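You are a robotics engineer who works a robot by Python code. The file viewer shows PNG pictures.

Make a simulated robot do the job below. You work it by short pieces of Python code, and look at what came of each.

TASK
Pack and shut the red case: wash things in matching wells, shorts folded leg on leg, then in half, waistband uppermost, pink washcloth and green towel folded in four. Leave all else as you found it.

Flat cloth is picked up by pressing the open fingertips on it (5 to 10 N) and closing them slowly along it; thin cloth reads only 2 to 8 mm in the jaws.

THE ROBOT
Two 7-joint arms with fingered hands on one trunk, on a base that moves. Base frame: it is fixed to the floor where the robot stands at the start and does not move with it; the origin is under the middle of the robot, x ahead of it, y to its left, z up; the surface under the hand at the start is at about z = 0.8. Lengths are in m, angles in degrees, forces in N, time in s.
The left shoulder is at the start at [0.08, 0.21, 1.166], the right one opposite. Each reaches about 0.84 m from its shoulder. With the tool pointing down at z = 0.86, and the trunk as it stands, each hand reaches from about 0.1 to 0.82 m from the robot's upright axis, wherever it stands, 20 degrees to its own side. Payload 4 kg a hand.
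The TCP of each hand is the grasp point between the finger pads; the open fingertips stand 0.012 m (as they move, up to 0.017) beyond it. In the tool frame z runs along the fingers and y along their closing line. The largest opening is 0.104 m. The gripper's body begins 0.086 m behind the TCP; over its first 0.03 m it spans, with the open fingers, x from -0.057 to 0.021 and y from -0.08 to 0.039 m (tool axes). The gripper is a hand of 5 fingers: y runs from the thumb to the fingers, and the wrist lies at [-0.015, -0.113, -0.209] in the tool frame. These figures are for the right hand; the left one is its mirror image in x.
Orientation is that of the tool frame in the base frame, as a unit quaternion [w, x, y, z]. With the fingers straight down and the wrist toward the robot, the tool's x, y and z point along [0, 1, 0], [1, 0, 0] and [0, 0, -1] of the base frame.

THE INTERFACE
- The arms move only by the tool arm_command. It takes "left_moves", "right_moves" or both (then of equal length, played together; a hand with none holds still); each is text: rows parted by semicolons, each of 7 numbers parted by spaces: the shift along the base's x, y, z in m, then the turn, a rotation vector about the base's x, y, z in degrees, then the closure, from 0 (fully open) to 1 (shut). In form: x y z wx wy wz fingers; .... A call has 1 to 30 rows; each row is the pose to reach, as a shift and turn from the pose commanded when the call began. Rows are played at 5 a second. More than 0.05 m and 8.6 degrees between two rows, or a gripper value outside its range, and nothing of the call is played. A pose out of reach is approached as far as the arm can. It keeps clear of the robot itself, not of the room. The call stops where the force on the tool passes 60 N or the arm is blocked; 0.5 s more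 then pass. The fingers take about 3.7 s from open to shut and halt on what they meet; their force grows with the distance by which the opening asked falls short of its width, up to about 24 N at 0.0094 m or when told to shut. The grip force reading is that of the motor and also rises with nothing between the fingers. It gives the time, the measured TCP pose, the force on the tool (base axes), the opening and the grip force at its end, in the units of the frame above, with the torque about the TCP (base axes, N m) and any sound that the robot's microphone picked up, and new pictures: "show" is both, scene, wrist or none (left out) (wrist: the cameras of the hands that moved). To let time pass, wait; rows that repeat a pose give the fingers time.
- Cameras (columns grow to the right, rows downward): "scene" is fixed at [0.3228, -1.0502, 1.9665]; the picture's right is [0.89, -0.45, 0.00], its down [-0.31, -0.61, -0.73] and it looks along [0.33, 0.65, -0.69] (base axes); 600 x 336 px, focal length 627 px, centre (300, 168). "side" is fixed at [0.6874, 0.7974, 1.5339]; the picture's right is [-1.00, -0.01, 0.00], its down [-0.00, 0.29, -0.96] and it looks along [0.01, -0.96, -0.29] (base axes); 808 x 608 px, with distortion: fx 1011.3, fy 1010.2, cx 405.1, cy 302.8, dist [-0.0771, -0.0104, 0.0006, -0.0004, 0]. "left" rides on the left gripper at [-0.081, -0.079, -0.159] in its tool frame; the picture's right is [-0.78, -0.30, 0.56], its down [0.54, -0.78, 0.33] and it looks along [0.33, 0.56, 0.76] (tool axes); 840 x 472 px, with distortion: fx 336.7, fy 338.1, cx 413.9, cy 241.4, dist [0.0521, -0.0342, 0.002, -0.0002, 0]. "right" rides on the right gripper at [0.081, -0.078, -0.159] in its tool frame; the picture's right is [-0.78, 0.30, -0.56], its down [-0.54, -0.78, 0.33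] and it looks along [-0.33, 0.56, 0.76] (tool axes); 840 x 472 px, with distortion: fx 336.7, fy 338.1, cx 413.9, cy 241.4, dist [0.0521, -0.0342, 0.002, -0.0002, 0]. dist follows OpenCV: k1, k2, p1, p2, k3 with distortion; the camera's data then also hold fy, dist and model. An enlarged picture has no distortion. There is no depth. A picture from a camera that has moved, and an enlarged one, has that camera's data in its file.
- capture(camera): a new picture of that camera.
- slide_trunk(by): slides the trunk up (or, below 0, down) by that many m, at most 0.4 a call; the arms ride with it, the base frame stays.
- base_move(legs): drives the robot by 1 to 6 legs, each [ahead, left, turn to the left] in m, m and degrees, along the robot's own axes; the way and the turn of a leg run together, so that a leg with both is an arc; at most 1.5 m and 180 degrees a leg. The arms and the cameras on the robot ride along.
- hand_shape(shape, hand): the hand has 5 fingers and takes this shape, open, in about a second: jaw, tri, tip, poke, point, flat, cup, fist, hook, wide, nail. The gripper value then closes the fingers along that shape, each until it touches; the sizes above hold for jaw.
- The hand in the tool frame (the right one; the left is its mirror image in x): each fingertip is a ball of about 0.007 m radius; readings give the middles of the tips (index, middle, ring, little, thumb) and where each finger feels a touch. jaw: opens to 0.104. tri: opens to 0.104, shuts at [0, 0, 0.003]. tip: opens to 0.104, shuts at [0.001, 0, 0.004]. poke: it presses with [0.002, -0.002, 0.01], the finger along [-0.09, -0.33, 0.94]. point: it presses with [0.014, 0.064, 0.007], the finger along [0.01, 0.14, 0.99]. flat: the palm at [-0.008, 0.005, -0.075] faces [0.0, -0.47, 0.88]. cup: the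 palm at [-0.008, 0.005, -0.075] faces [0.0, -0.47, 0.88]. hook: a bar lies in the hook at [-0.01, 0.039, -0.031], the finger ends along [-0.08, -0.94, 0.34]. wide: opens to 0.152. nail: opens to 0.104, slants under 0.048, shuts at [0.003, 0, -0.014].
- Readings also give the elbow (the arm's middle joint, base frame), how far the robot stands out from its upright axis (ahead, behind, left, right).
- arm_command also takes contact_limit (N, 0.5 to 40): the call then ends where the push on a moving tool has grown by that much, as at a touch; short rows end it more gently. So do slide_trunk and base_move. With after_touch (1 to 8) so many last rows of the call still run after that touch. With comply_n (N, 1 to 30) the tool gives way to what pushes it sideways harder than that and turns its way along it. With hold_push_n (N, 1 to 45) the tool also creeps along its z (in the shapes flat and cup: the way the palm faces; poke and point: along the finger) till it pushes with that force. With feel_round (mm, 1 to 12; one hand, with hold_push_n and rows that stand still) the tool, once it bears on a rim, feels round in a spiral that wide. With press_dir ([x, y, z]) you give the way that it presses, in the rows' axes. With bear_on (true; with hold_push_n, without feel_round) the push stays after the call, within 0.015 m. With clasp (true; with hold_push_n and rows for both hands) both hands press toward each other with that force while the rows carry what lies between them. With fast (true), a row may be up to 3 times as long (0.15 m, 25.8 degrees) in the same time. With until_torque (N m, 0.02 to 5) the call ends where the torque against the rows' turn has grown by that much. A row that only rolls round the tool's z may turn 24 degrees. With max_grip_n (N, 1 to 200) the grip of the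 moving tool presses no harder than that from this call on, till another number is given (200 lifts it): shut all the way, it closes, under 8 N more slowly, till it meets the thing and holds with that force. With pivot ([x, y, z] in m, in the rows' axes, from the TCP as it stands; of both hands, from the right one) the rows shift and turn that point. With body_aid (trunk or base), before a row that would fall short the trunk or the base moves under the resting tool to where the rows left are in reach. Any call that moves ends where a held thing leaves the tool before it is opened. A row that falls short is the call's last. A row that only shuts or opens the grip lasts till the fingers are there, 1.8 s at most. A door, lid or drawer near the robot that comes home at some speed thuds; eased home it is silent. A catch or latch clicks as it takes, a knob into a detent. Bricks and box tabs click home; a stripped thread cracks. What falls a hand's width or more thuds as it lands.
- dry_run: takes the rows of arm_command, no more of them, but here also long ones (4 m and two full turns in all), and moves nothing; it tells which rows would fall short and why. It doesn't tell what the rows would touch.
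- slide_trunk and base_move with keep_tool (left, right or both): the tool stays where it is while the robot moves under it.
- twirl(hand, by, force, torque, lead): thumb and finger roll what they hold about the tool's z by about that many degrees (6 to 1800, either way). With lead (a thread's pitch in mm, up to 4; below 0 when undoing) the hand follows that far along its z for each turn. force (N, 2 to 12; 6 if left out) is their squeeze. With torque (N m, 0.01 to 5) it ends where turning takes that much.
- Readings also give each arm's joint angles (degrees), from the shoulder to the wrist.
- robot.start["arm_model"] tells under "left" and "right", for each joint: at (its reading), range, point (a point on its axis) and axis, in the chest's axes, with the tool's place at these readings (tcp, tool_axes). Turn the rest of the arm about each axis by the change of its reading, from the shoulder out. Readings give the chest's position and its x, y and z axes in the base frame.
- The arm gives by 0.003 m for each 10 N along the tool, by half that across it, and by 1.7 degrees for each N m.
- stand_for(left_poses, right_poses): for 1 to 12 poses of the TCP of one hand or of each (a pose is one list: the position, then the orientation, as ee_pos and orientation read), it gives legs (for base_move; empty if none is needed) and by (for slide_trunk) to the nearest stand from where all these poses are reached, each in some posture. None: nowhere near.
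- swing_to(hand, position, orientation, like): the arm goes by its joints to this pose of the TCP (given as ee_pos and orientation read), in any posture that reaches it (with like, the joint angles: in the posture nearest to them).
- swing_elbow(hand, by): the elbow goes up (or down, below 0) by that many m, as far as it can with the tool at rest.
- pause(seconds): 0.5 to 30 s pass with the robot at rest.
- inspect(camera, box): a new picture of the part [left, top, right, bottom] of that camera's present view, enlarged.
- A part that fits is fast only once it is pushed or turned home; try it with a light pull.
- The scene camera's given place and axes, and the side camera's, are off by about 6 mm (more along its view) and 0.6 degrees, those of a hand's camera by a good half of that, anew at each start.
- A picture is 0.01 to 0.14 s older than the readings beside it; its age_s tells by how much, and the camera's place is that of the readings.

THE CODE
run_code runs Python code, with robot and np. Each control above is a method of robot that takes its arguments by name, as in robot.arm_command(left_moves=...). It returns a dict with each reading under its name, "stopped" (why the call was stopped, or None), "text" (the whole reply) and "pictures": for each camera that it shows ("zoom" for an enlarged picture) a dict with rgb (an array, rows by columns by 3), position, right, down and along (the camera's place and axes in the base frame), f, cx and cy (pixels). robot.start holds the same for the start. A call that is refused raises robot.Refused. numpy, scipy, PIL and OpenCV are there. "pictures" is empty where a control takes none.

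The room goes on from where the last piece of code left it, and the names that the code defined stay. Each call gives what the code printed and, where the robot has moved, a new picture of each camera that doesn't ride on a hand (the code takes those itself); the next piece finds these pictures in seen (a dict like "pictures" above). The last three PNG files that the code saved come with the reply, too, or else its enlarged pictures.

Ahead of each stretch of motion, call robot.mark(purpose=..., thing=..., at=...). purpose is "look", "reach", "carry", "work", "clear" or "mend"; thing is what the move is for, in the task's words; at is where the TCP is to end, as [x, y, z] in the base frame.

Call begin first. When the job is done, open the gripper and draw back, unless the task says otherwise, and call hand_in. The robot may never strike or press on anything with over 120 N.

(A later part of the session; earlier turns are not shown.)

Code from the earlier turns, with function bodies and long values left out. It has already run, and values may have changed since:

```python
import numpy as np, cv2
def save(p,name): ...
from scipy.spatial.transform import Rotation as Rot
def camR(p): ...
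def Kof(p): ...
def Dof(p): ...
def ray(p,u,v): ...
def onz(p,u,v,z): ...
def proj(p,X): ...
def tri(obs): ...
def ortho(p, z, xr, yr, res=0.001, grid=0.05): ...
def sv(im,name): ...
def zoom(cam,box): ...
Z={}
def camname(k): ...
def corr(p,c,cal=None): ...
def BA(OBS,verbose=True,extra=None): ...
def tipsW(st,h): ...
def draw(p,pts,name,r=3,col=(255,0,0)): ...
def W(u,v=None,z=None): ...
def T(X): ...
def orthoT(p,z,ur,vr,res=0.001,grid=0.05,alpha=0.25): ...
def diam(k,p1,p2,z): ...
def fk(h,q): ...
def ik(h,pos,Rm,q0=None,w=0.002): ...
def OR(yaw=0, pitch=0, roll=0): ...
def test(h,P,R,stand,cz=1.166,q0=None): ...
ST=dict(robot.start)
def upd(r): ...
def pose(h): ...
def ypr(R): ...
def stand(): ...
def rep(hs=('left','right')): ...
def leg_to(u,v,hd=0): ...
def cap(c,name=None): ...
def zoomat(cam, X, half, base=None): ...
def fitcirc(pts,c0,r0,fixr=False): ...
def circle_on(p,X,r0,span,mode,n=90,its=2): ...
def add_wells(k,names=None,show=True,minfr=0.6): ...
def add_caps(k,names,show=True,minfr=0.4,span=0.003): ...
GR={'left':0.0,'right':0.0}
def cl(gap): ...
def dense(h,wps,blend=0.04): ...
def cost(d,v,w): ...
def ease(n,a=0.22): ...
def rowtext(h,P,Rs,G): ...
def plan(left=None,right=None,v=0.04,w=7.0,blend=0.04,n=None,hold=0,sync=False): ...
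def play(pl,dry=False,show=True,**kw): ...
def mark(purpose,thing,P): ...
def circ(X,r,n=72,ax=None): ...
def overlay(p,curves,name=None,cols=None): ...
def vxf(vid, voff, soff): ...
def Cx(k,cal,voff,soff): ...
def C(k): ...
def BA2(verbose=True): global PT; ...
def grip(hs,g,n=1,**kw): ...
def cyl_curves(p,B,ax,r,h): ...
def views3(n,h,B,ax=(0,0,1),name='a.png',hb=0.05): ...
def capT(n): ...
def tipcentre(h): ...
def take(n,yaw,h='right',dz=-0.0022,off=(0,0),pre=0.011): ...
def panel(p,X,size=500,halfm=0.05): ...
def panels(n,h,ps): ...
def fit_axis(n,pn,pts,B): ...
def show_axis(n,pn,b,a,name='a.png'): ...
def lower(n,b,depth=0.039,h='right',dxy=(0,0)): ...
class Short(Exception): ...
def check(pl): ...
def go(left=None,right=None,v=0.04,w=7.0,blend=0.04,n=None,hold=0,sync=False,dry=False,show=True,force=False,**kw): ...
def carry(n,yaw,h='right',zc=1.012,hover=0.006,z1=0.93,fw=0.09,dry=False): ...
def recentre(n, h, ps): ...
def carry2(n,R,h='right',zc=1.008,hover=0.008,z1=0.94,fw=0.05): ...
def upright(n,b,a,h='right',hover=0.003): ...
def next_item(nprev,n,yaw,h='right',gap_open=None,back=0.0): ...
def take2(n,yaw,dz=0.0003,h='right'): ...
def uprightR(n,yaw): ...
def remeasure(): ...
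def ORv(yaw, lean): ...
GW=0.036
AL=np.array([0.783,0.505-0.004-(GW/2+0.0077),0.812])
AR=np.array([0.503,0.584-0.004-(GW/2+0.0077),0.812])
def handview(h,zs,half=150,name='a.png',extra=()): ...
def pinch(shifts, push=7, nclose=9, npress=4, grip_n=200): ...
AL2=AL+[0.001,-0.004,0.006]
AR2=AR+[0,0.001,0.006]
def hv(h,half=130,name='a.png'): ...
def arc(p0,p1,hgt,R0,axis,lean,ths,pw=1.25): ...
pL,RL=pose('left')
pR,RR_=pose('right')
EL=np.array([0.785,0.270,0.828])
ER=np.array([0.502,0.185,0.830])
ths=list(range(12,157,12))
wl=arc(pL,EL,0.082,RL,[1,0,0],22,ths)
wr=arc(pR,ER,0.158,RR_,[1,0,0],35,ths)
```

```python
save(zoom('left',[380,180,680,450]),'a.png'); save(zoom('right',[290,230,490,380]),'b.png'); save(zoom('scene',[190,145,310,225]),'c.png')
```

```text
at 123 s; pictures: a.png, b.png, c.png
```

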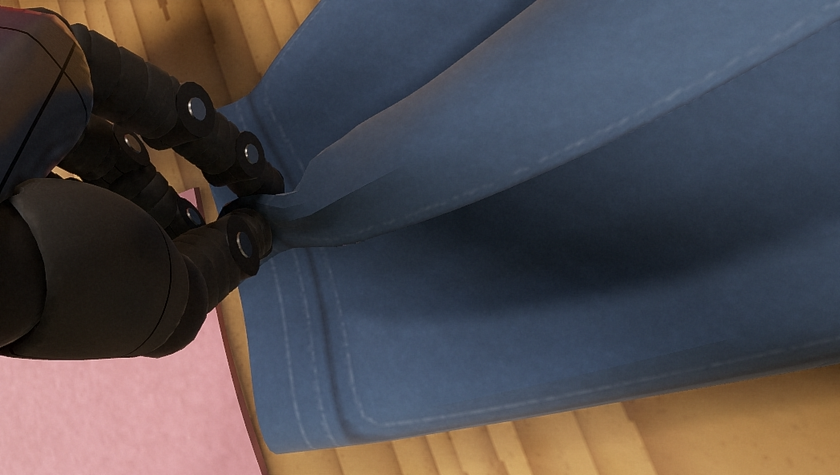

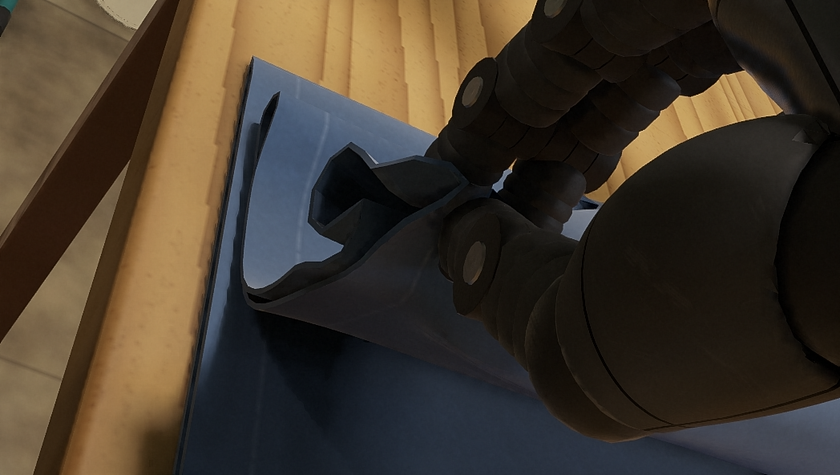

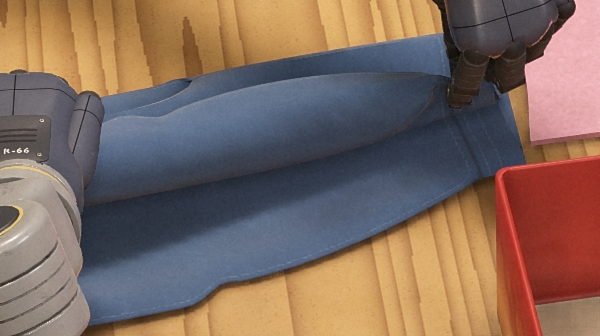

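```python
zr=corr(zoom('right',[290,230,490,380]),'right'); zl=corr(zoom('left',[380,180,680,450]),'left'); zs=corr(zoom('scene',[190,145,310,225]),'scene')
def onu(p,px,py,u):
    o,d=ray(p,px,py); o=T(o); d=T(d); return o+d*(u-o[0])/d[0]
def onv(p,px,py,v):
    o,d=ray(p,px,py); o=T(o); d=T(d); return o+d*(v-o[1])/d[1]
print('lower inseam corner',T(onz(zr,252,58,0.806)))
print('upper inseam corner',T(onz(zr,279,92,0.813)),onu(zr,279,92,0.483))
for q in[(247,200),(243,285),(260,305),(330,262),(420,212),(465,185),(350,145),(310,210)]: print(q,onu(zr,*q,0.483),T(onz(zr,*q,0.815)))
print('fold at waist',T(onz(zl,268,451,0.812)),T(onz(zs,443,34,0.812)),'fold mid',T(onz(zl,800,352,0.812)))
print('seam kink',onu(zs,150,118,0.6),'seam',tri([(zl,700,75),(zs,290,78)]))
print('lower edge',T(onz(zs,215,288,0.806)),T(onz(zs,100,322,0.806)),T(onz(zl,218,105,0.808)))
```

```text
lower inseam corner [0.4816 0.3381 0.806 ]
upper inseam corner [0.4885 0.318  0.813 ] [0.483  0.2994 0.8253]
(247, 200) [0.483  0.2664 0.8159] [0.4834 0.2675 0.815 ]
(243, 285) [0.483  0.2346 0.821 ] [0.4856 0.241  0.815 ]
(260, 305) [0.483  0.2213 0.8306] [0.4902 0.2374 0.815 ]
(330, 262) [0.483  0.2101 0.8572] [0.5069 0.2595 0.815 ]
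(420, 212) [0.483  0.1972 0.8849] [0.5343 0.2936 0.815 ]
(465, 185) [0.483  0.1922 0.8966] [0.5514 0.3158 0.815 ]
(350, 145) [0.483  0.2381 0.8624] [0.511  0.3075 0.815 ]
(310, 210) [0.483  0.2326 0.848 ] [0.5004 0.2741 0.815 ]
fold at waist [0.8153 0.3551 0.812 ] [0.7783 0.36   0.812 ] fold mid [0.6609 0.349  0.812 ]
seam kink [ 0.6    -0.5594  1.6349] seam (array([0.7192, 0.0769, 0.8669]), [0.0039, 0.0039])
lower edge [0.6102 0.1668 0.806 ] [0.5409 0.1517 0.806 ] [0.7935 0.2309 0.808 ]
at 123 s; pictures: 299_zoom.png, 300_zoom.png, 301_zoom.png
```

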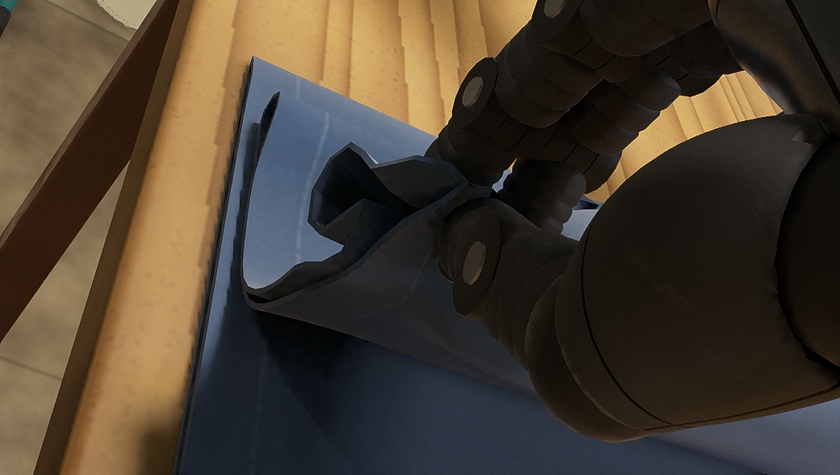

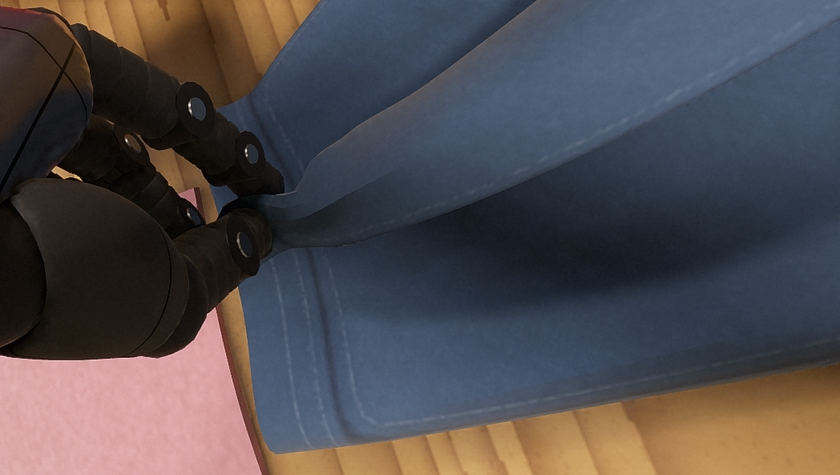

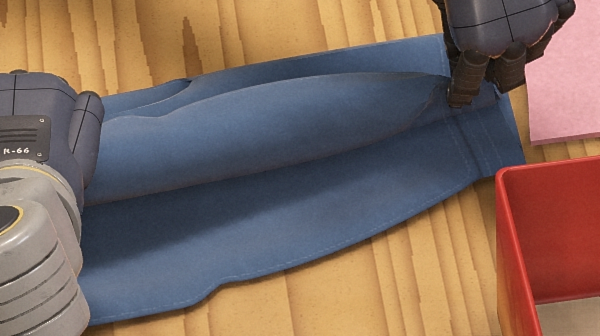

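```python
EL=np.array([0.785,0.268,0.827]); ER=np.array([0.502,0.186,0.835])
mark('work','shorts',ER)
go(left=[(EL,ORv(-78,30))],right=[(ER,ORv(85,43))],v=0.015,w=4,sync=True)
mark('clear','shorts',ER+[0,-0.03,0.08])
grip(['left','right'],cl(0.04))
cap('left','a.png'); save(zoom('right',[260,200,520,400]),'b.png'); save(zoom('scene',[160,135,320,235]),'c.png')
```

```text
left err mm [-0.4 -0.3 -0.2]
right err mm [-0.4  0.8  0. ]
left T [0.7846 0.2677 0.8268] ypr [-76.2 -29.7   7. ] gap 0.0 gf 24.2 F [ 0.4 -0.7  2.6] q [-11.  79. -85.  27.  81. -72. -42.]
right T [0.5016 0.1868 0.835 ] ypr [83.5 43.1  4.3] gap 0.006 gf 24.2 F [2.1 1.9 1.6] q [  94.   44. -113.   96.  124.  -69.  -96.]
stand (array([0.1784, 0.2849]), 0.3999999999999986) chest z 1.1664 t 124.7 stopped None
left gap 0.0456 gf 0.0 t 126.2 []
right gap 0.0388 gf 0.0 t 126.2 []
at 126 s; pictures: scene, side, a.png, b.png, c.png
```

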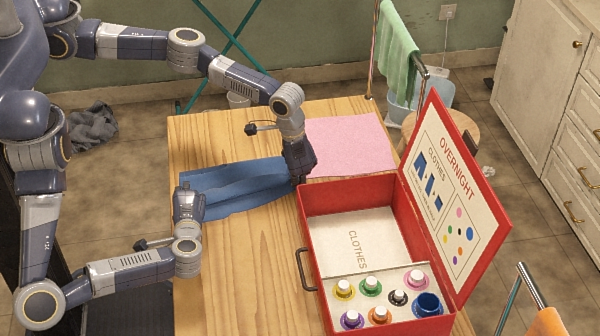

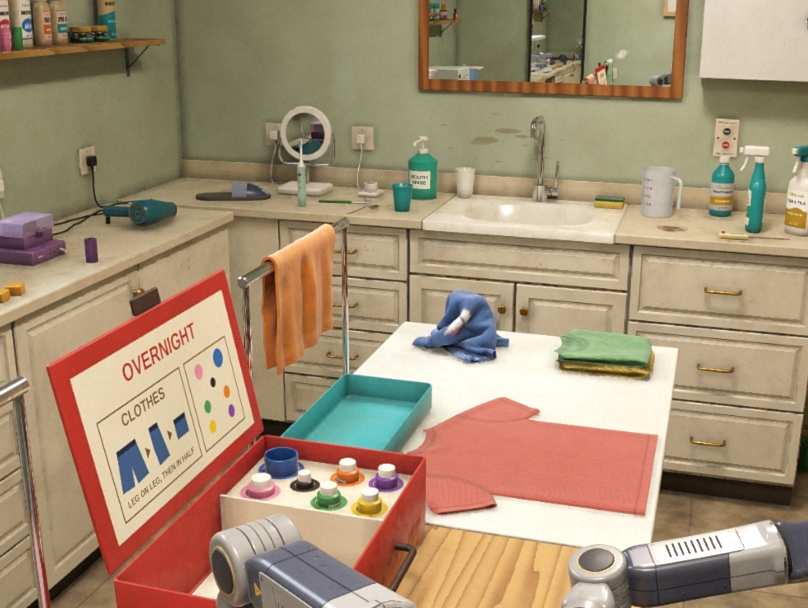

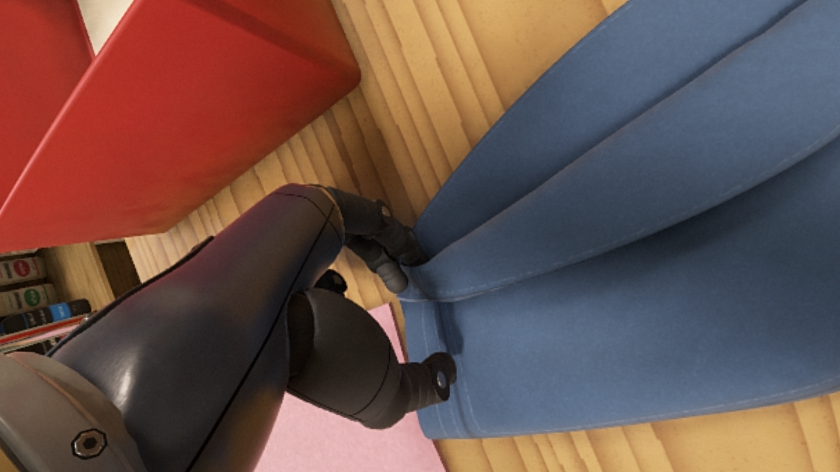

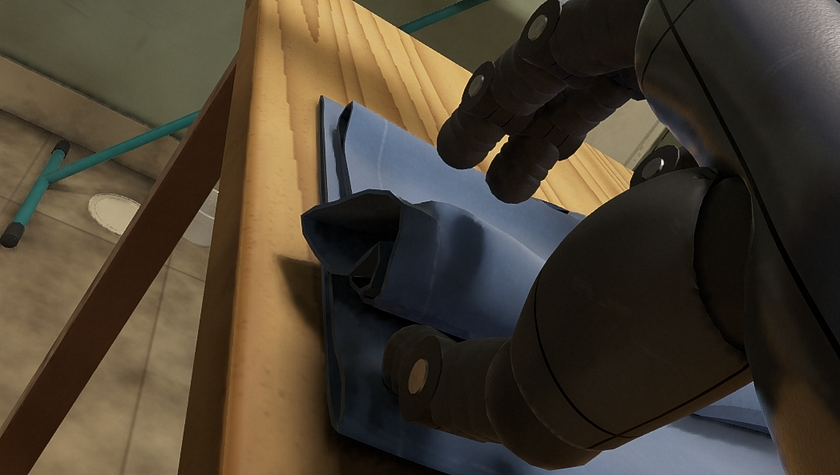

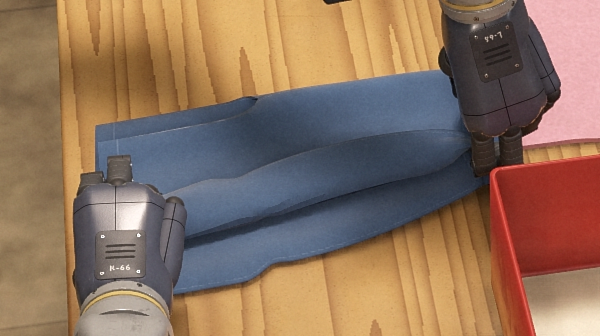

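```python
lf=corr(cap('left'),'left'); rf=corr(cap('right','c.png'),'right')
zl=corr(zoom('left',[360,170,620,400]),'left'); save(zl,'a.png')
zs=corr(zoom('scene',[185,155,305,222]),'scene'); save(zs,'b.png')
print(T(lf['position']),T(rf['position'])); print(T(tipsW(ST,'left')),T(tipsW(ST,'right')))
```

```text
[0.6911 0.233  0.9888] [0.4136 0.0233 0.9022]
[[0.7851 0.2405 0.8106]
 [0.8007 0.2466 0.8155]
 [0.8084 0.2507 0.8835]
 [0.8196 0.2501 0.8914]
 [0.7799 0.2936 0.8418]] [[0.4959 0.2091 0.8516]
 [0.5135 0.2078 0.8497]
 [0.5257 0.1412 0.8691]
 [0.5373 0.1363 0.8722]
 [0.4995 0.1682 0.814 ]]
at 126 s; pictures: c.png, a.png, b.png
```

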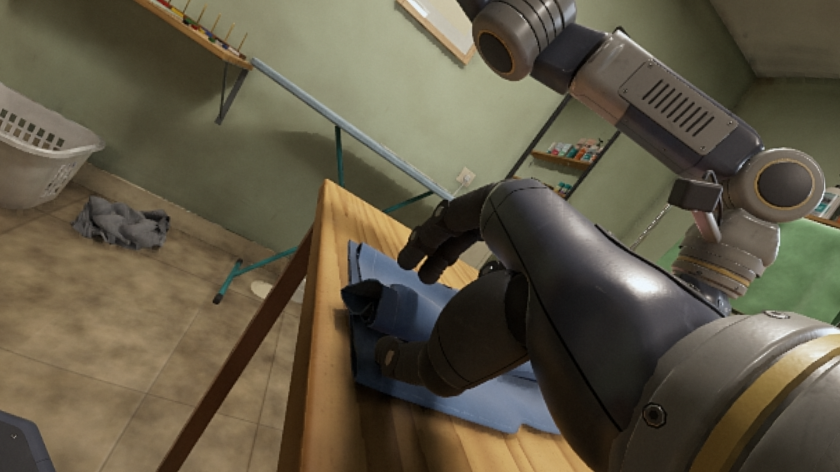

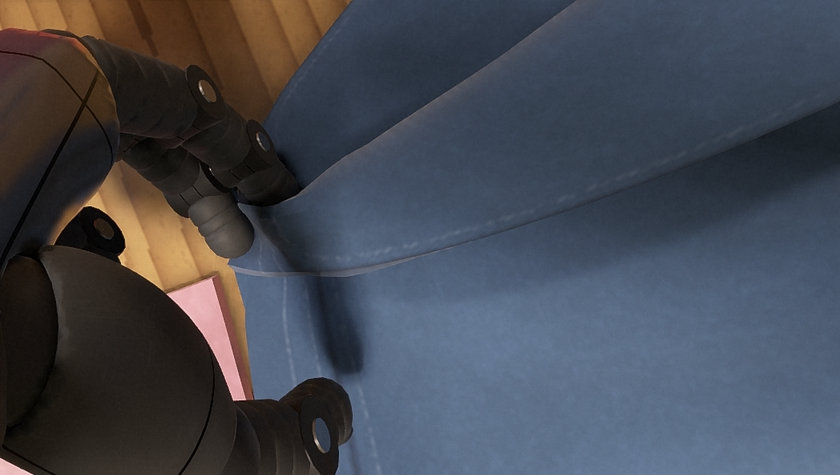

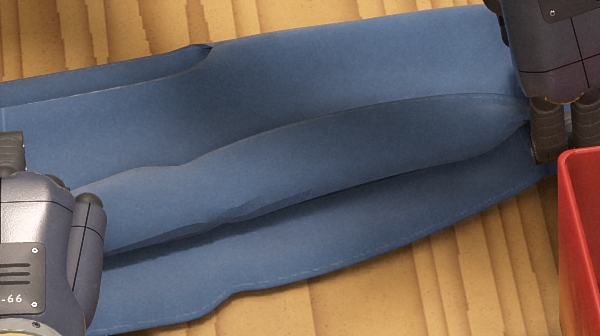

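```python
def curve3(pa,ptsa,pb,polyb):
    polyb=np.array(polyb,float); t=np.linspace(0,len(polyb)-1,300); pb2=np.c_[np.interp(t,np.arange(len(polyb)),polyb[:,0]),np.interp(t,np.arange(len(polyb)),polyb[:,1])]
    out=[]
    for q in ptsa:
        best=min((tri([(pa,*q),(pb,*w)]) for w in pb2),key=lambda x:x[1][0]); out.append(T(best[0])); print(q,T(best[0]),best[1][0])
    return out
seam=[(528,103),(480,94),(420,97),(350,110),(280,128),(215,150),(185,165),(135,167),(75,190)]
curve3(zl,[(330,274),(450,245),(600,198),(835,105)],zs,seam);
curve3(lf,[(720,205),(838,140)],zs,seam);
print('outer bend')
curve3(zl,[(350,152),(450,85),(570,5)],zs,[(528,125),(490,150),(400,172),(300,200),(200,230),(105,255)]);
curve3(lf,[(700,75),(805,3)],zs,[(528,125),(490,150),(400,172),(300,200),(200,230),(105,255)]);
zr=corr(zoom('right',[260,200,520,400]),'right')
for q in[(302,215),(385,191),(400,205),(380,297),(350,275),(352,102),(322,96),(335,432)]: print(q,onu(zr,*q,0.483),onu(zr,*q,0.49))
```

```text
(330, 274) [0.7708 0.2638 0.8217] 0.0
(450, 245) [0.7364 0.2647 0.8292] 0.0002
(600, 198) [0.703  0.265  0.8285] 0.0
(835, 105) [0.6593 0.2627 0.8244] 0.0001
(720, 205) [0.6501 0.2602 0.8253] 0.0001
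(838, 140) [0.6096 0.2535 0.8191] 0.0
outer bend
(350, 152) [0.7555 0.2365 0.8133] 0.0001
(450, 85) [0.7251 0.2307 0.8142] 0.0002
(570, 5) [0.6939 0.2248 0.8145] 0.0002
(700, 75) [0.6365 0.2123 0.8147] 0.0
(805, 3) [0.5976 0.2048 0.8133] 0.0001
(302, 215) [0.483  0.2473 0.7964] [0.49   0.2698 0.7858]
(385, 191) [0.483  0.2014 0.8334] [0.49   0.2193 0.8265]
(400, 205) [0.483  0.1884 0.837 ] [0.49   0.205  0.8305]
(380, 297) [0.483  0.1682 0.8244] [0.49   0.1829 0.8166]
(350, 275) [0.483  0.1887 0.8155] [0.49   0.2053 0.8067]
(352, 102) [0.483  0.2715 0.8286] [0.49   0.2966 0.8212]
(322, 96) [0.483  0.3104 0.8134] [0.49   0.3394 0.8045]
(335, 432) [0.483  0.1491 0.8044] [0.49   0.1618 0.7945]
at 126 s; pictures: 313_zoom.png
```

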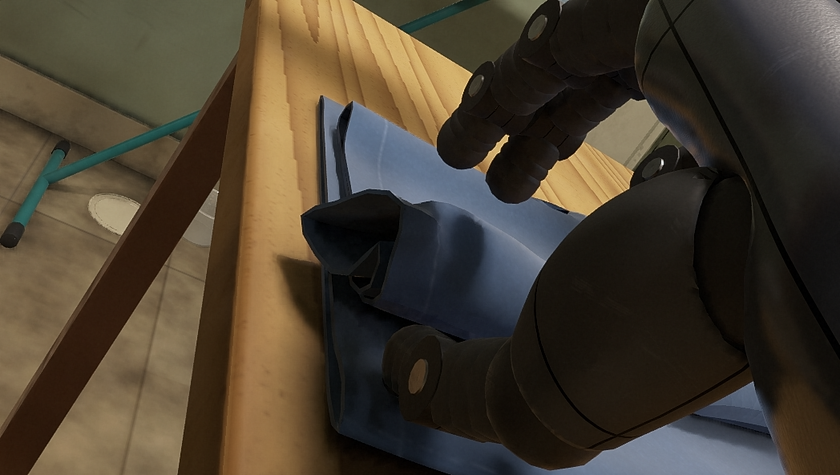

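```python
GS=0.06
RLs=ORv(-85,-20); RRs=ORv(85,-13)
oL=np.array([0,-(GS/2+0.008),0.0035]); oR=np.array([0,GS/2+0.0075,0.0043])
def tL(v,z,u=0.72): return np.array([u,v,z])-RLs@oL
def tR(v,z,u=0.545): return np.array([u,v,z])-RRs@oR
pL,RL=pose('left'); pR,RR_=pose('right')
mark('mend','shorts',tR(0.265,0.835))
go(left=[(pL+[0,-0.003,0.04],ORv(-78,22),cl(0.05)),(tL(0.30,0.86),ORv(-85,-12),cl(GS)),(tL(0.292,0.835),RLs)],
   right=[(pR+[0,-0.005,0.04],ORv(85,32),cl(0.05)),(tR(0.265,0.865),ORv(85,-5),cl(GS)),(tR(0.268,0.835),RRs)],v=0.025,blend=0.02)
lf=corr(cap('left','a.png'),'left'); rf=corr(cap('right','b.png'),'right'); zs=corr(zoom('scene',[165,145,305,235]),'scene'); save(zs,'c.png')
```

```text
left err mm [-1.1  0.3 -3.3]
right err mm [0.2 0.2 0.1]
left T [0.7222 0.2579 0.8479] ypr [-84.7  19.7  -2.2] gap 0.0588 gf 0.1 F [-0.4  0.9  0.4] q [ 23.  57. -70.  60. 104. -61. -67.]
right T [0.5419 0.2328 0.8477] ypr [ 85.3 -13.   -1.2] gap 0.0608 gf 0.2 F [-1.5  0.9 -0.1] q [  37.   83. -105.  109.   82.  -55.  -13.]
stand (array([0.1784, 0.2849]), 0.3999999999999986) chest z 1.1673 t 129.0 stopped None
at 129 s; pictures: scene, side, a.png, b.png, c.png
```

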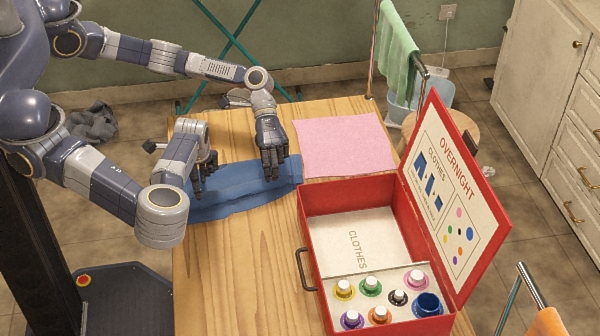

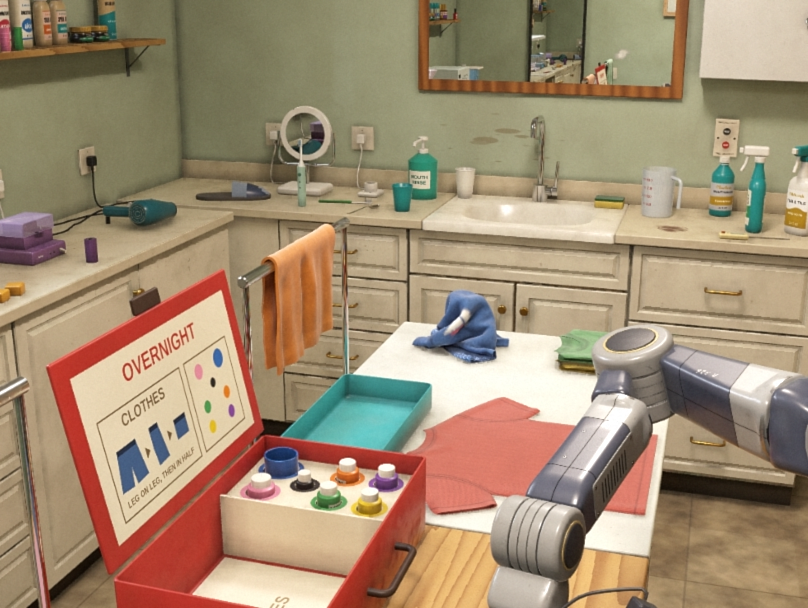

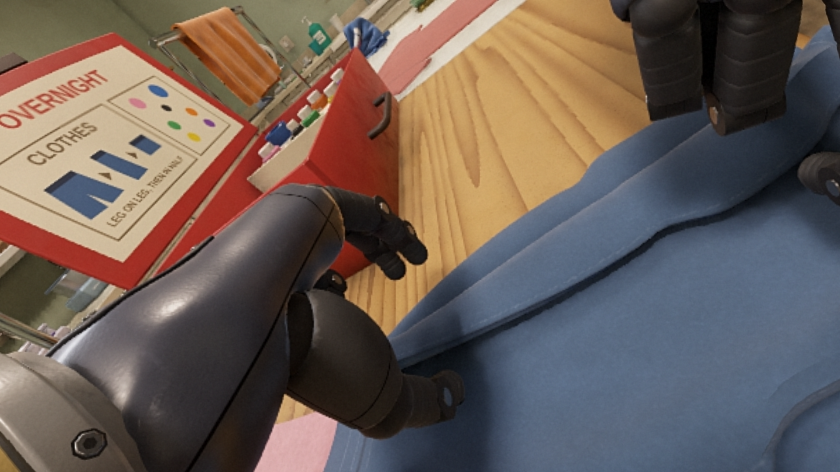

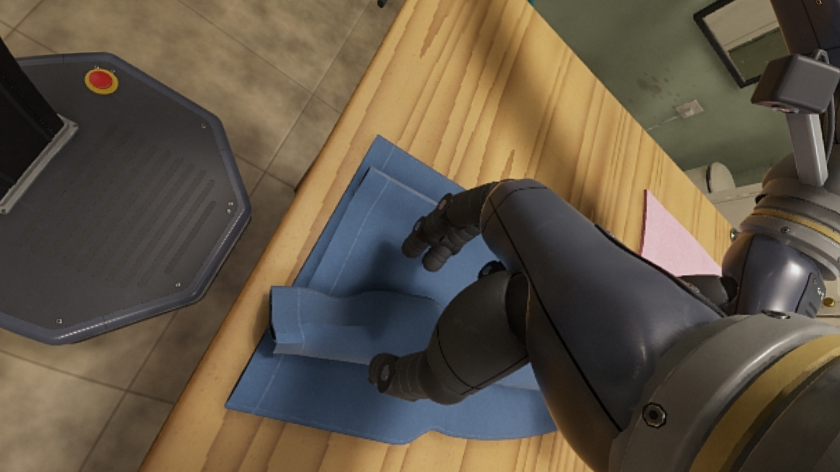

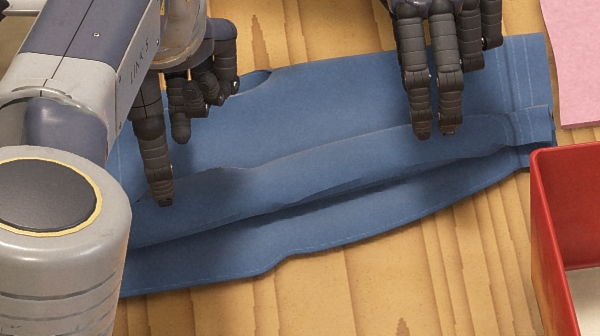

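```python
zl=corr(zoom('left',[390,130,840,400]),'left'); save(zl,'a.png'); zr=corr(zoom('right',[220,230,480,420]),'right'); save(zr,'b.png')
seam=[(550,105),(520,110),(470,114),(410,124),(350,135),(290,152),(255,168),(215,167),(180,178),(135,197)]
curve3(lf,[(460,340),(520,315),(580,283),(630,255),(660,230),(720,212),(770,185)],zs,seam);
curve3(rf,[(365,292),(410,294),(438,302)],zs,seam);
print(T(tipsW(ST,'left')),T(tipsW(ST,'right')))
```

```text
(460, 340) [0.7121 0.2607 0.8224] 0.0
(520, 315) [0.676  0.2594 0.8208] 0.0001
(580, 283) [0.6426 0.2545 0.8195] 0.0
(630, 255) [0.6167 0.249  0.8172] 0.0001
(660, 230) [0.5999 0.2422 0.8169] 0.0
(720, 212) [0.5775 0.2467 0.8172] 0.0002
(770, 185) [0.5559 0.2438 0.8165] 0.0
(365, 292) [0.5265 0.2332 0.8162] 0.0002
(410, 294) [0.5573 0.2455 0.8152] 0.0
(438, 302) [0.5826 0.2506 0.8122] 0.0
[[0.7164 0.2213 0.8567]
 [0.7349 0.2229 0.8567]
 [0.7468 0.2847 0.8966]
 [0.7571 0.2897 0.9025]
 [0.7185 0.2925 0.8321]] [[0.5371 0.2685 0.8358]
 [0.5531 0.2671 0.8358]
 [0.5657 0.2364 0.9029]
 [0.5774 0.2353 0.9099]
 [0.5389 0.1952 0.8535]]
at 129 s; pictures: a.png, b.png
```

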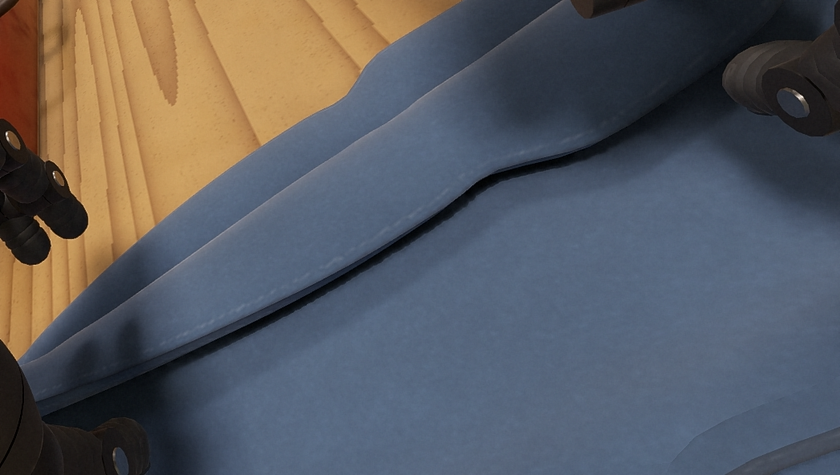

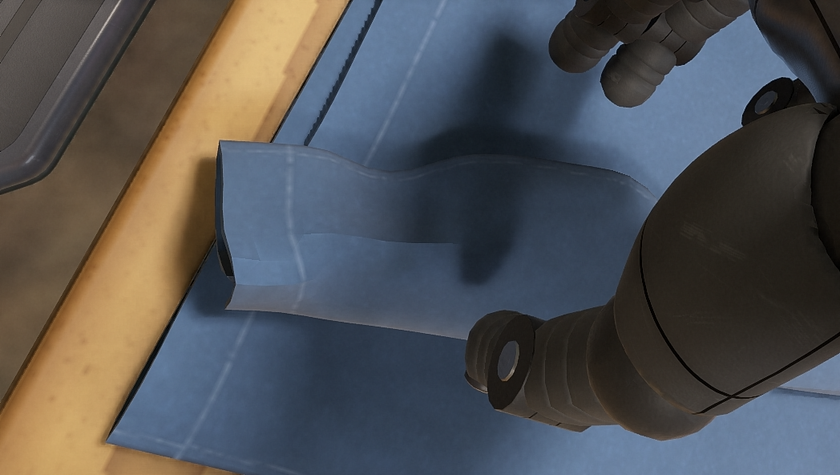

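```python
for z in(0.818,0.824,0.83): print(T(onz(zr,222,141,z)),T(onz(zr,320,152,z)),T(onz(zr,395,175,z)))
mark('mend','shorts',tR(0.145,0.824,0.503))
wl=[(tL(v,z,0.68),RLs) for v,z in[(0.287,0.826),(0.28,0.8178),(0.253,0.8175),(0.232,0.825)]]
wr=[(tR(v,z,0.503),RRs) for v,z in[(0.252,0.826),(0.245,0.8178),(0.218,0.8175),(0.197,0.825)]]
go(left=wl,right=wr,v=0.012,blend=0.008,sync=True)
lf=corr(cap('left','a.png'),'left'); rf=corr(cap('right','b.png'),'right'); zs=corr(zoom('scene',[165,145,305,235]),'scene'); save(zs,'c.png')
```

```text
[0.4747 0.2136 0.818 ] [0.495  0.2202 0.818 ] [0.5135 0.2226 0.818 ]
[0.4741 0.2131 0.824 ] [0.4938 0.2195 0.824 ] [0.5118 0.2218 0.824 ]
[0.4735 0.2126 0.83  ] [0.4926 0.2188 0.83  ] [0.51   0.2211 0.83  ]
left err mm [-0.4  0.1 -0. ]
right err mm [-0.1 -0.   0. ]
left T [0.6829 0.1977 0.8412] ypr [-84.9  19.6  -1.7] gap 0.0588 gf 0.0 F [0.4 0.2 0.7] q [ 20.  54. -73.  68.  97. -53. -58.]
right T [0.4996 0.1615 0.8376] ypr [ 84.7 -12.9  -1.1] gap 0.0608 gf 0.0 F [-2.6  1.6 -1.5] q [  54.   84. -112.  120.   80.  -51.  -19.]
stand (array([0.1784, 0.2849]), 0.3999999999999986) chest z 1.1663 t 131.7 stopped None
at 132 s; pictures: scene, side, a.png, b.png, c.png
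```

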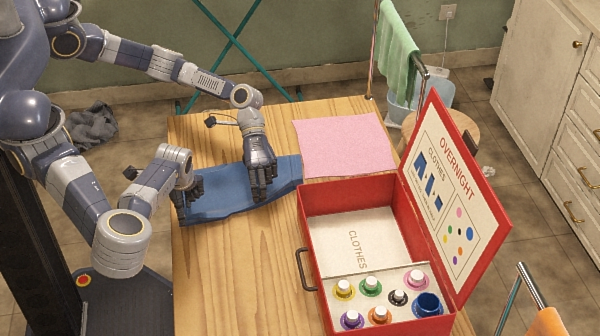

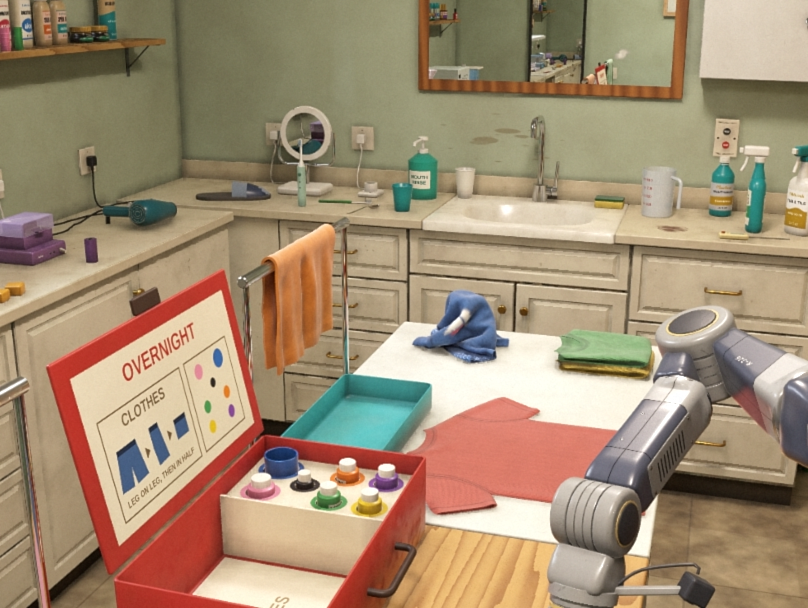

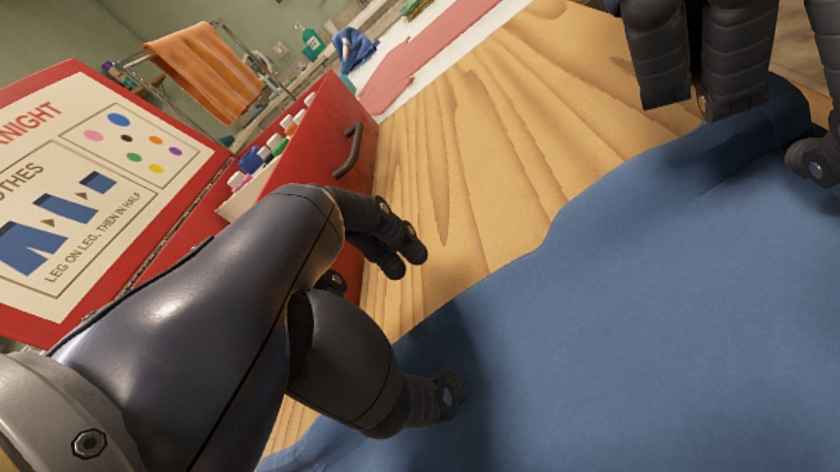

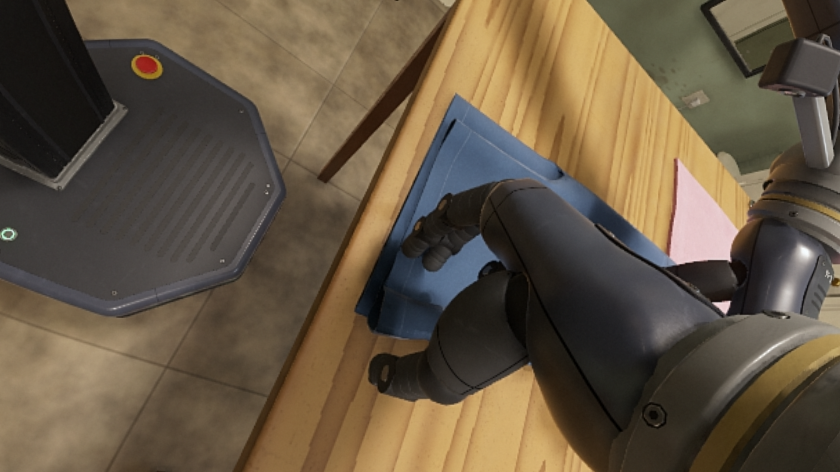

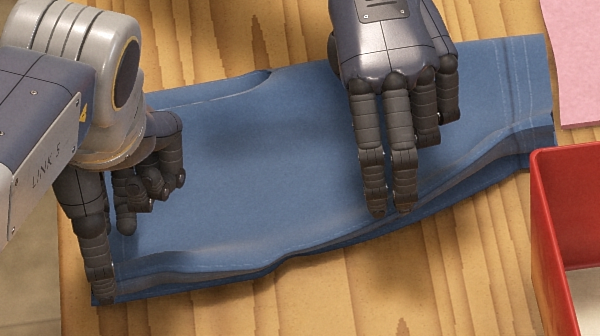

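```python
zr=corr(zoom('right',[320,80,580,350]),'right'); save(zr,'a.png'); zs=corr(zoom('scene',[245,145,315,205]),'scene'); save(zs,'b.png')
sv(orthoT(corr(zoom('scene',[165,145,315,235]),'scene'),0.811,(0.44,0.85),(0.08,0.42),res=0.0005),'c.png')
```

```text
at 132 s; pictures: a.png, b.png, c.png
```

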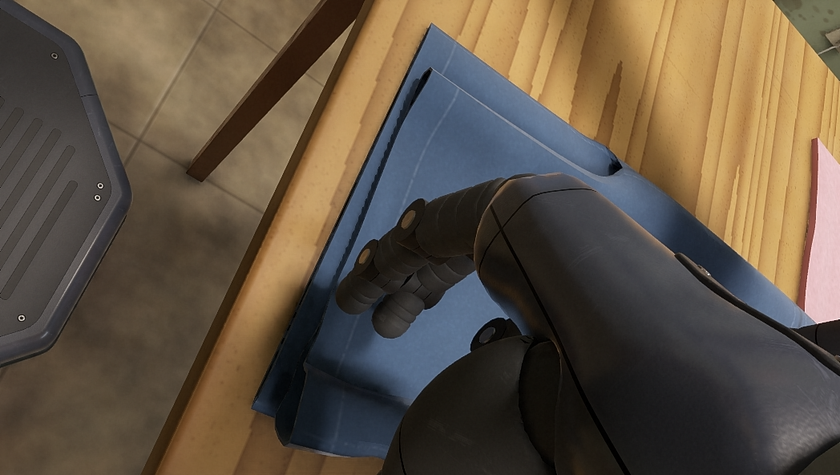

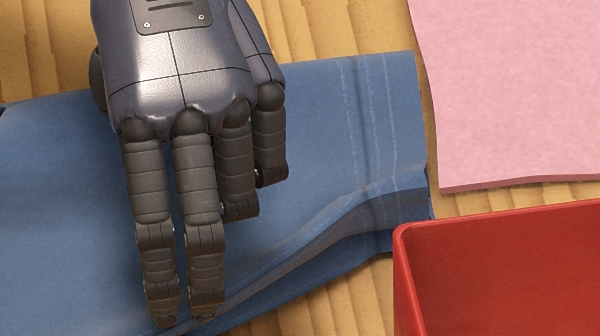

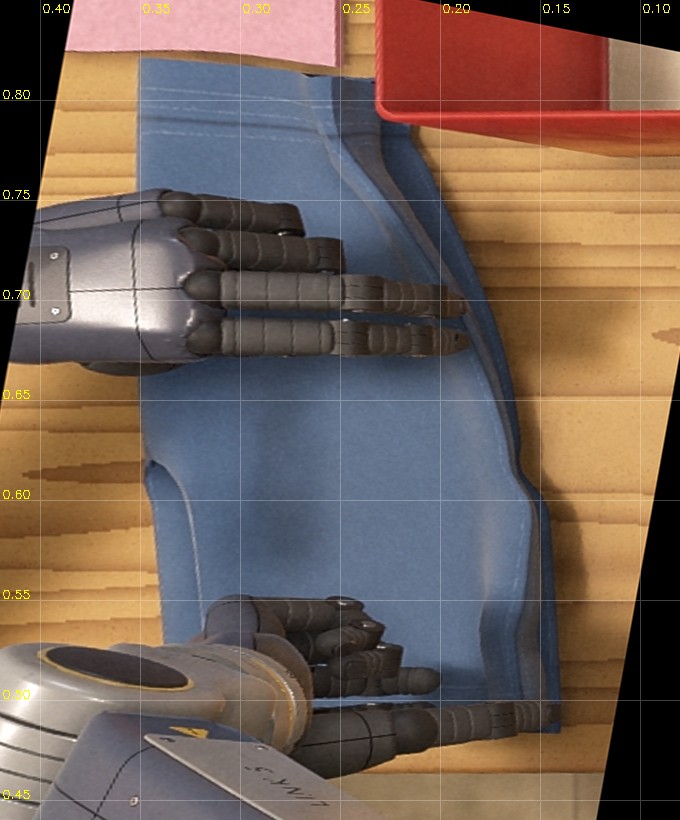

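```python
oL=np.array([0,-(0.03/2+0.008),0.0035])
mark('work','shorts',tL(0.212,0.82,0.788))
wl=[(tL(0.25,0.85,0.72),RLs,cl(0.04)),(tL(0.29,0.84,0.788),RLs,cl(0.03)),(tL(0.275,0.8205,0.788),RLs),(tL(0.212,0.8195,0.788),RLs)]
wr=[(tR(0.19,0.822,0.503),RRs),(tR(0.175,0.8195,0.503),RRs),(tR(0.16,0.819,0.503),RRs),(tR(0.135,0.8185,0.503),RRs)]
go(left=wl,right=wr,v=0.018,blend=0.012,sync=True)
pL,_=pose('left'); pR,_=pose('right')
mark('reach','shorts',[0.652,0.258,0.82])
go(left=[(pL+[0,0,0.05],None),([0.70,0.40,0.93],OR(-50)),([0.68,0.55,0.95],OR(-10),cl(0.05))],right=[(pR+[0,0,0.04],None),([0.56,0.2,0.91],OR(40),cl(0.065)),([0.575,0.255,0.90],OR(5))])
r=upd(robot.base_move(legs=[leg_to(0.255,0.285)])); rep()
zs=corr(zoom('scene',[165,145,315,235]),'scene'); sv(orthoT(zs,0.811,(0.44,0.85),(0.08,0.42),res=0.0005),'c.png')
rf=corr(cap('right','a.png'),'right'); lf=corr(cap('left','b.png'),'left')
```

```text
left err mm [ 0.8 -0.6  0.2]
right err mm [ 0.1 -0.8  0.2]
left T [0.7908 0.1911 0.8308] ypr [-84.8  20.1  -2. ] gap 0.0312 gf 0.1 F [-0.   0.8  0.9] q [ -2.  66. -58.  24. 111. -62. -83.]
right T [0.4998 0.0987 0.8313] ypr [ 84.7 -12.9  -1.1] gap 0.0608 gf 0.0 F [-1.4  1.3 -0.9] q [  68.   86. -114.  119.   88.  -50.  -37.]
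stand (array([0.1784, 0.2849]), 0.3999999999999986) chest z 1.167 t 135.8 stopped None
left err mm [-0.4  0.1  0. ]
right err mm [ 0.4  0.6 -0.5]
left T [0.6796 0.5501 0.95  ] ypr [-9.7  0.2  0.1] gap 0.05 gf 0.0 F [-0.4  0.2  0.2] q [ 69.  78. -82. 108.  63. -68.  28.]
right T [0.5754 0.2556 0.8995] ypr [ 5.3 -0.1 -0.2] gap 0.066 gf 0.3 F [-1.3  0.  -1.3] q [ 25.  75. -96. 120.  37. -93.  89.]
stand (array([0.1784, 0.2849]), 0.3999999999999986) chest z 1.1662 t 140.2 stopped None
left T [0.7572 0.5465 0.9503] ypr [-10.2   0.2   0.1] gap 0.05 gf 0.0 F [ 0.2 -0.  -0.3] q [ 69.  78. -82. 108.  63. -68.  29.]
right T [0.651  0.2528 0.9   ] ypr [ 4.9 -0.1 -0.2] gap 0.066 gf 0.2 F [-0.5  0.7  0.1] q [ 25.  75. -96. 120.  37. -93.  89.]
stand (array([0.2545, 0.2862]), 0.10000000000000142) chest z 1.1662 t 141.9 stopped None
at 142 s; pictures: scene, side, c.png, a.png, b.png
```

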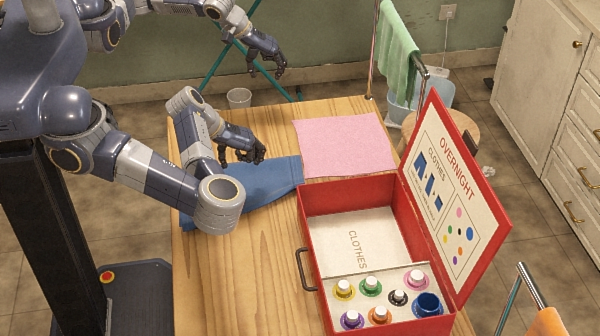

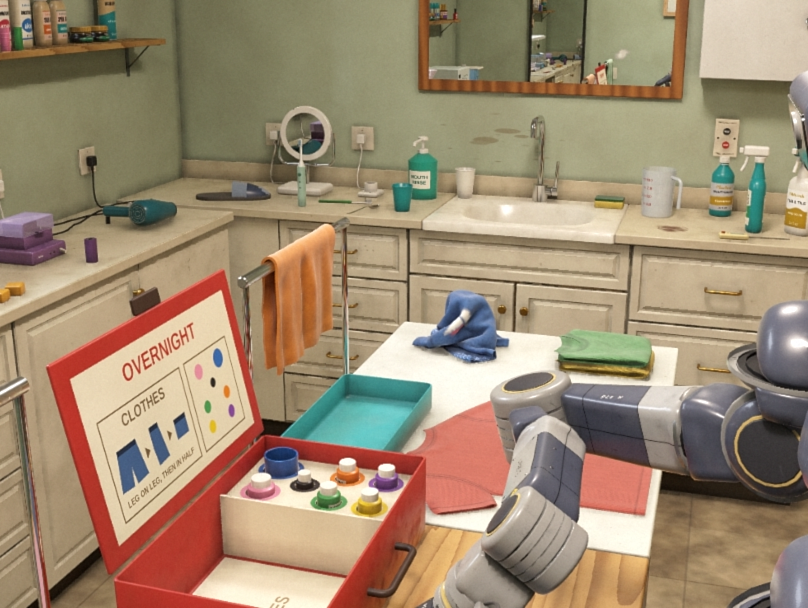

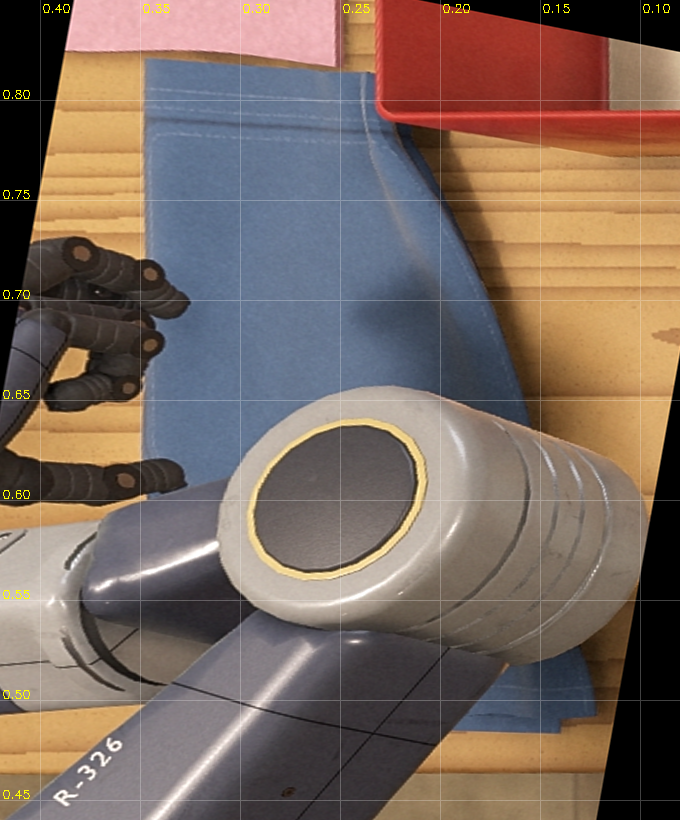

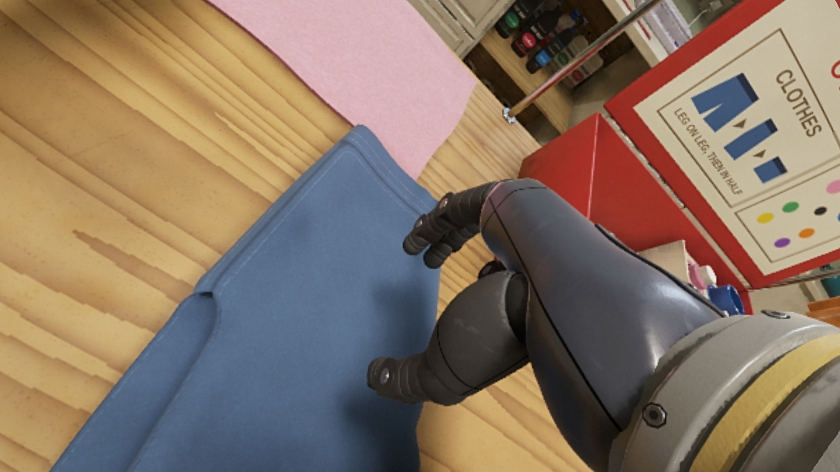

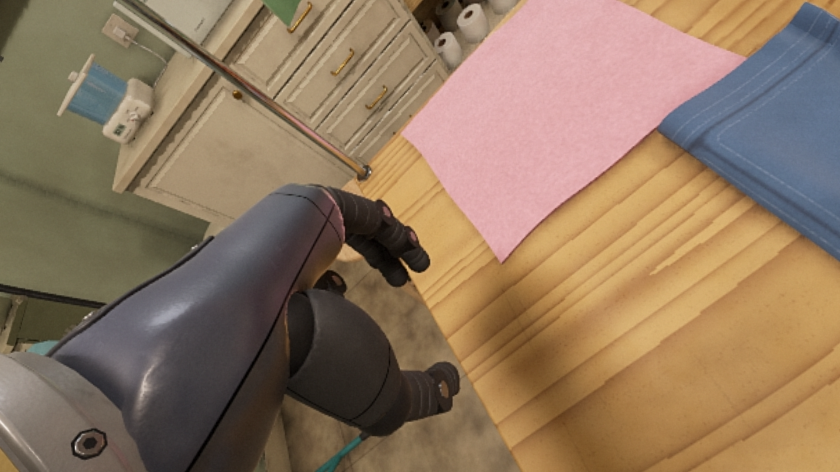

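```python
PS=np.array([0.654,0.252,0.8235])
go(right=[(PS,OR(0)),([0.665,0.25,0.97],None),([0.72,0.2,1.105],None),([0.83,0.012,1.105],None),([0.83,0.012,0.97],None),([0.90,0.012,0.92],OR(0,-8)),([0.945,0.012,0.84],OR(0,-15))],dry=True)
mark('reach','shorts',PS)
go(right=[(PS+[0,0,0.02],OR(0)),(PS,None)],v=0.02,show=False)
mark('work','shorts',PS)
r=pinch({'right':[0,0,0]},push=8,nclose=15,npress=4)
rf=corr(cap('right','a.png'),'right'); save(zoom('scene',[165,145,315,235]),'b.png'); cap('left','c.png');
```

```text
26 rows every row is in reach
right T [0.6554 0.2521 0.8141] ypr [-0.   0.3  0. ] gap 0.0108 gf 23.7 F [-0.4 -0.4  8.5] q [  25.   65. -109.  113.   22.  -87.   96.]
stand (array([0.2544, 0.2861]), 0.10000000000000142) chest z 1.1661 t 150.0 stopped None
['left_mean force: [0.45, 0.38, -0.06]', 'right_mean force: [-1.02, 0.65, 6.61]']
at 150 s; pictures: scene, side, a.png, b.png, c.png
```

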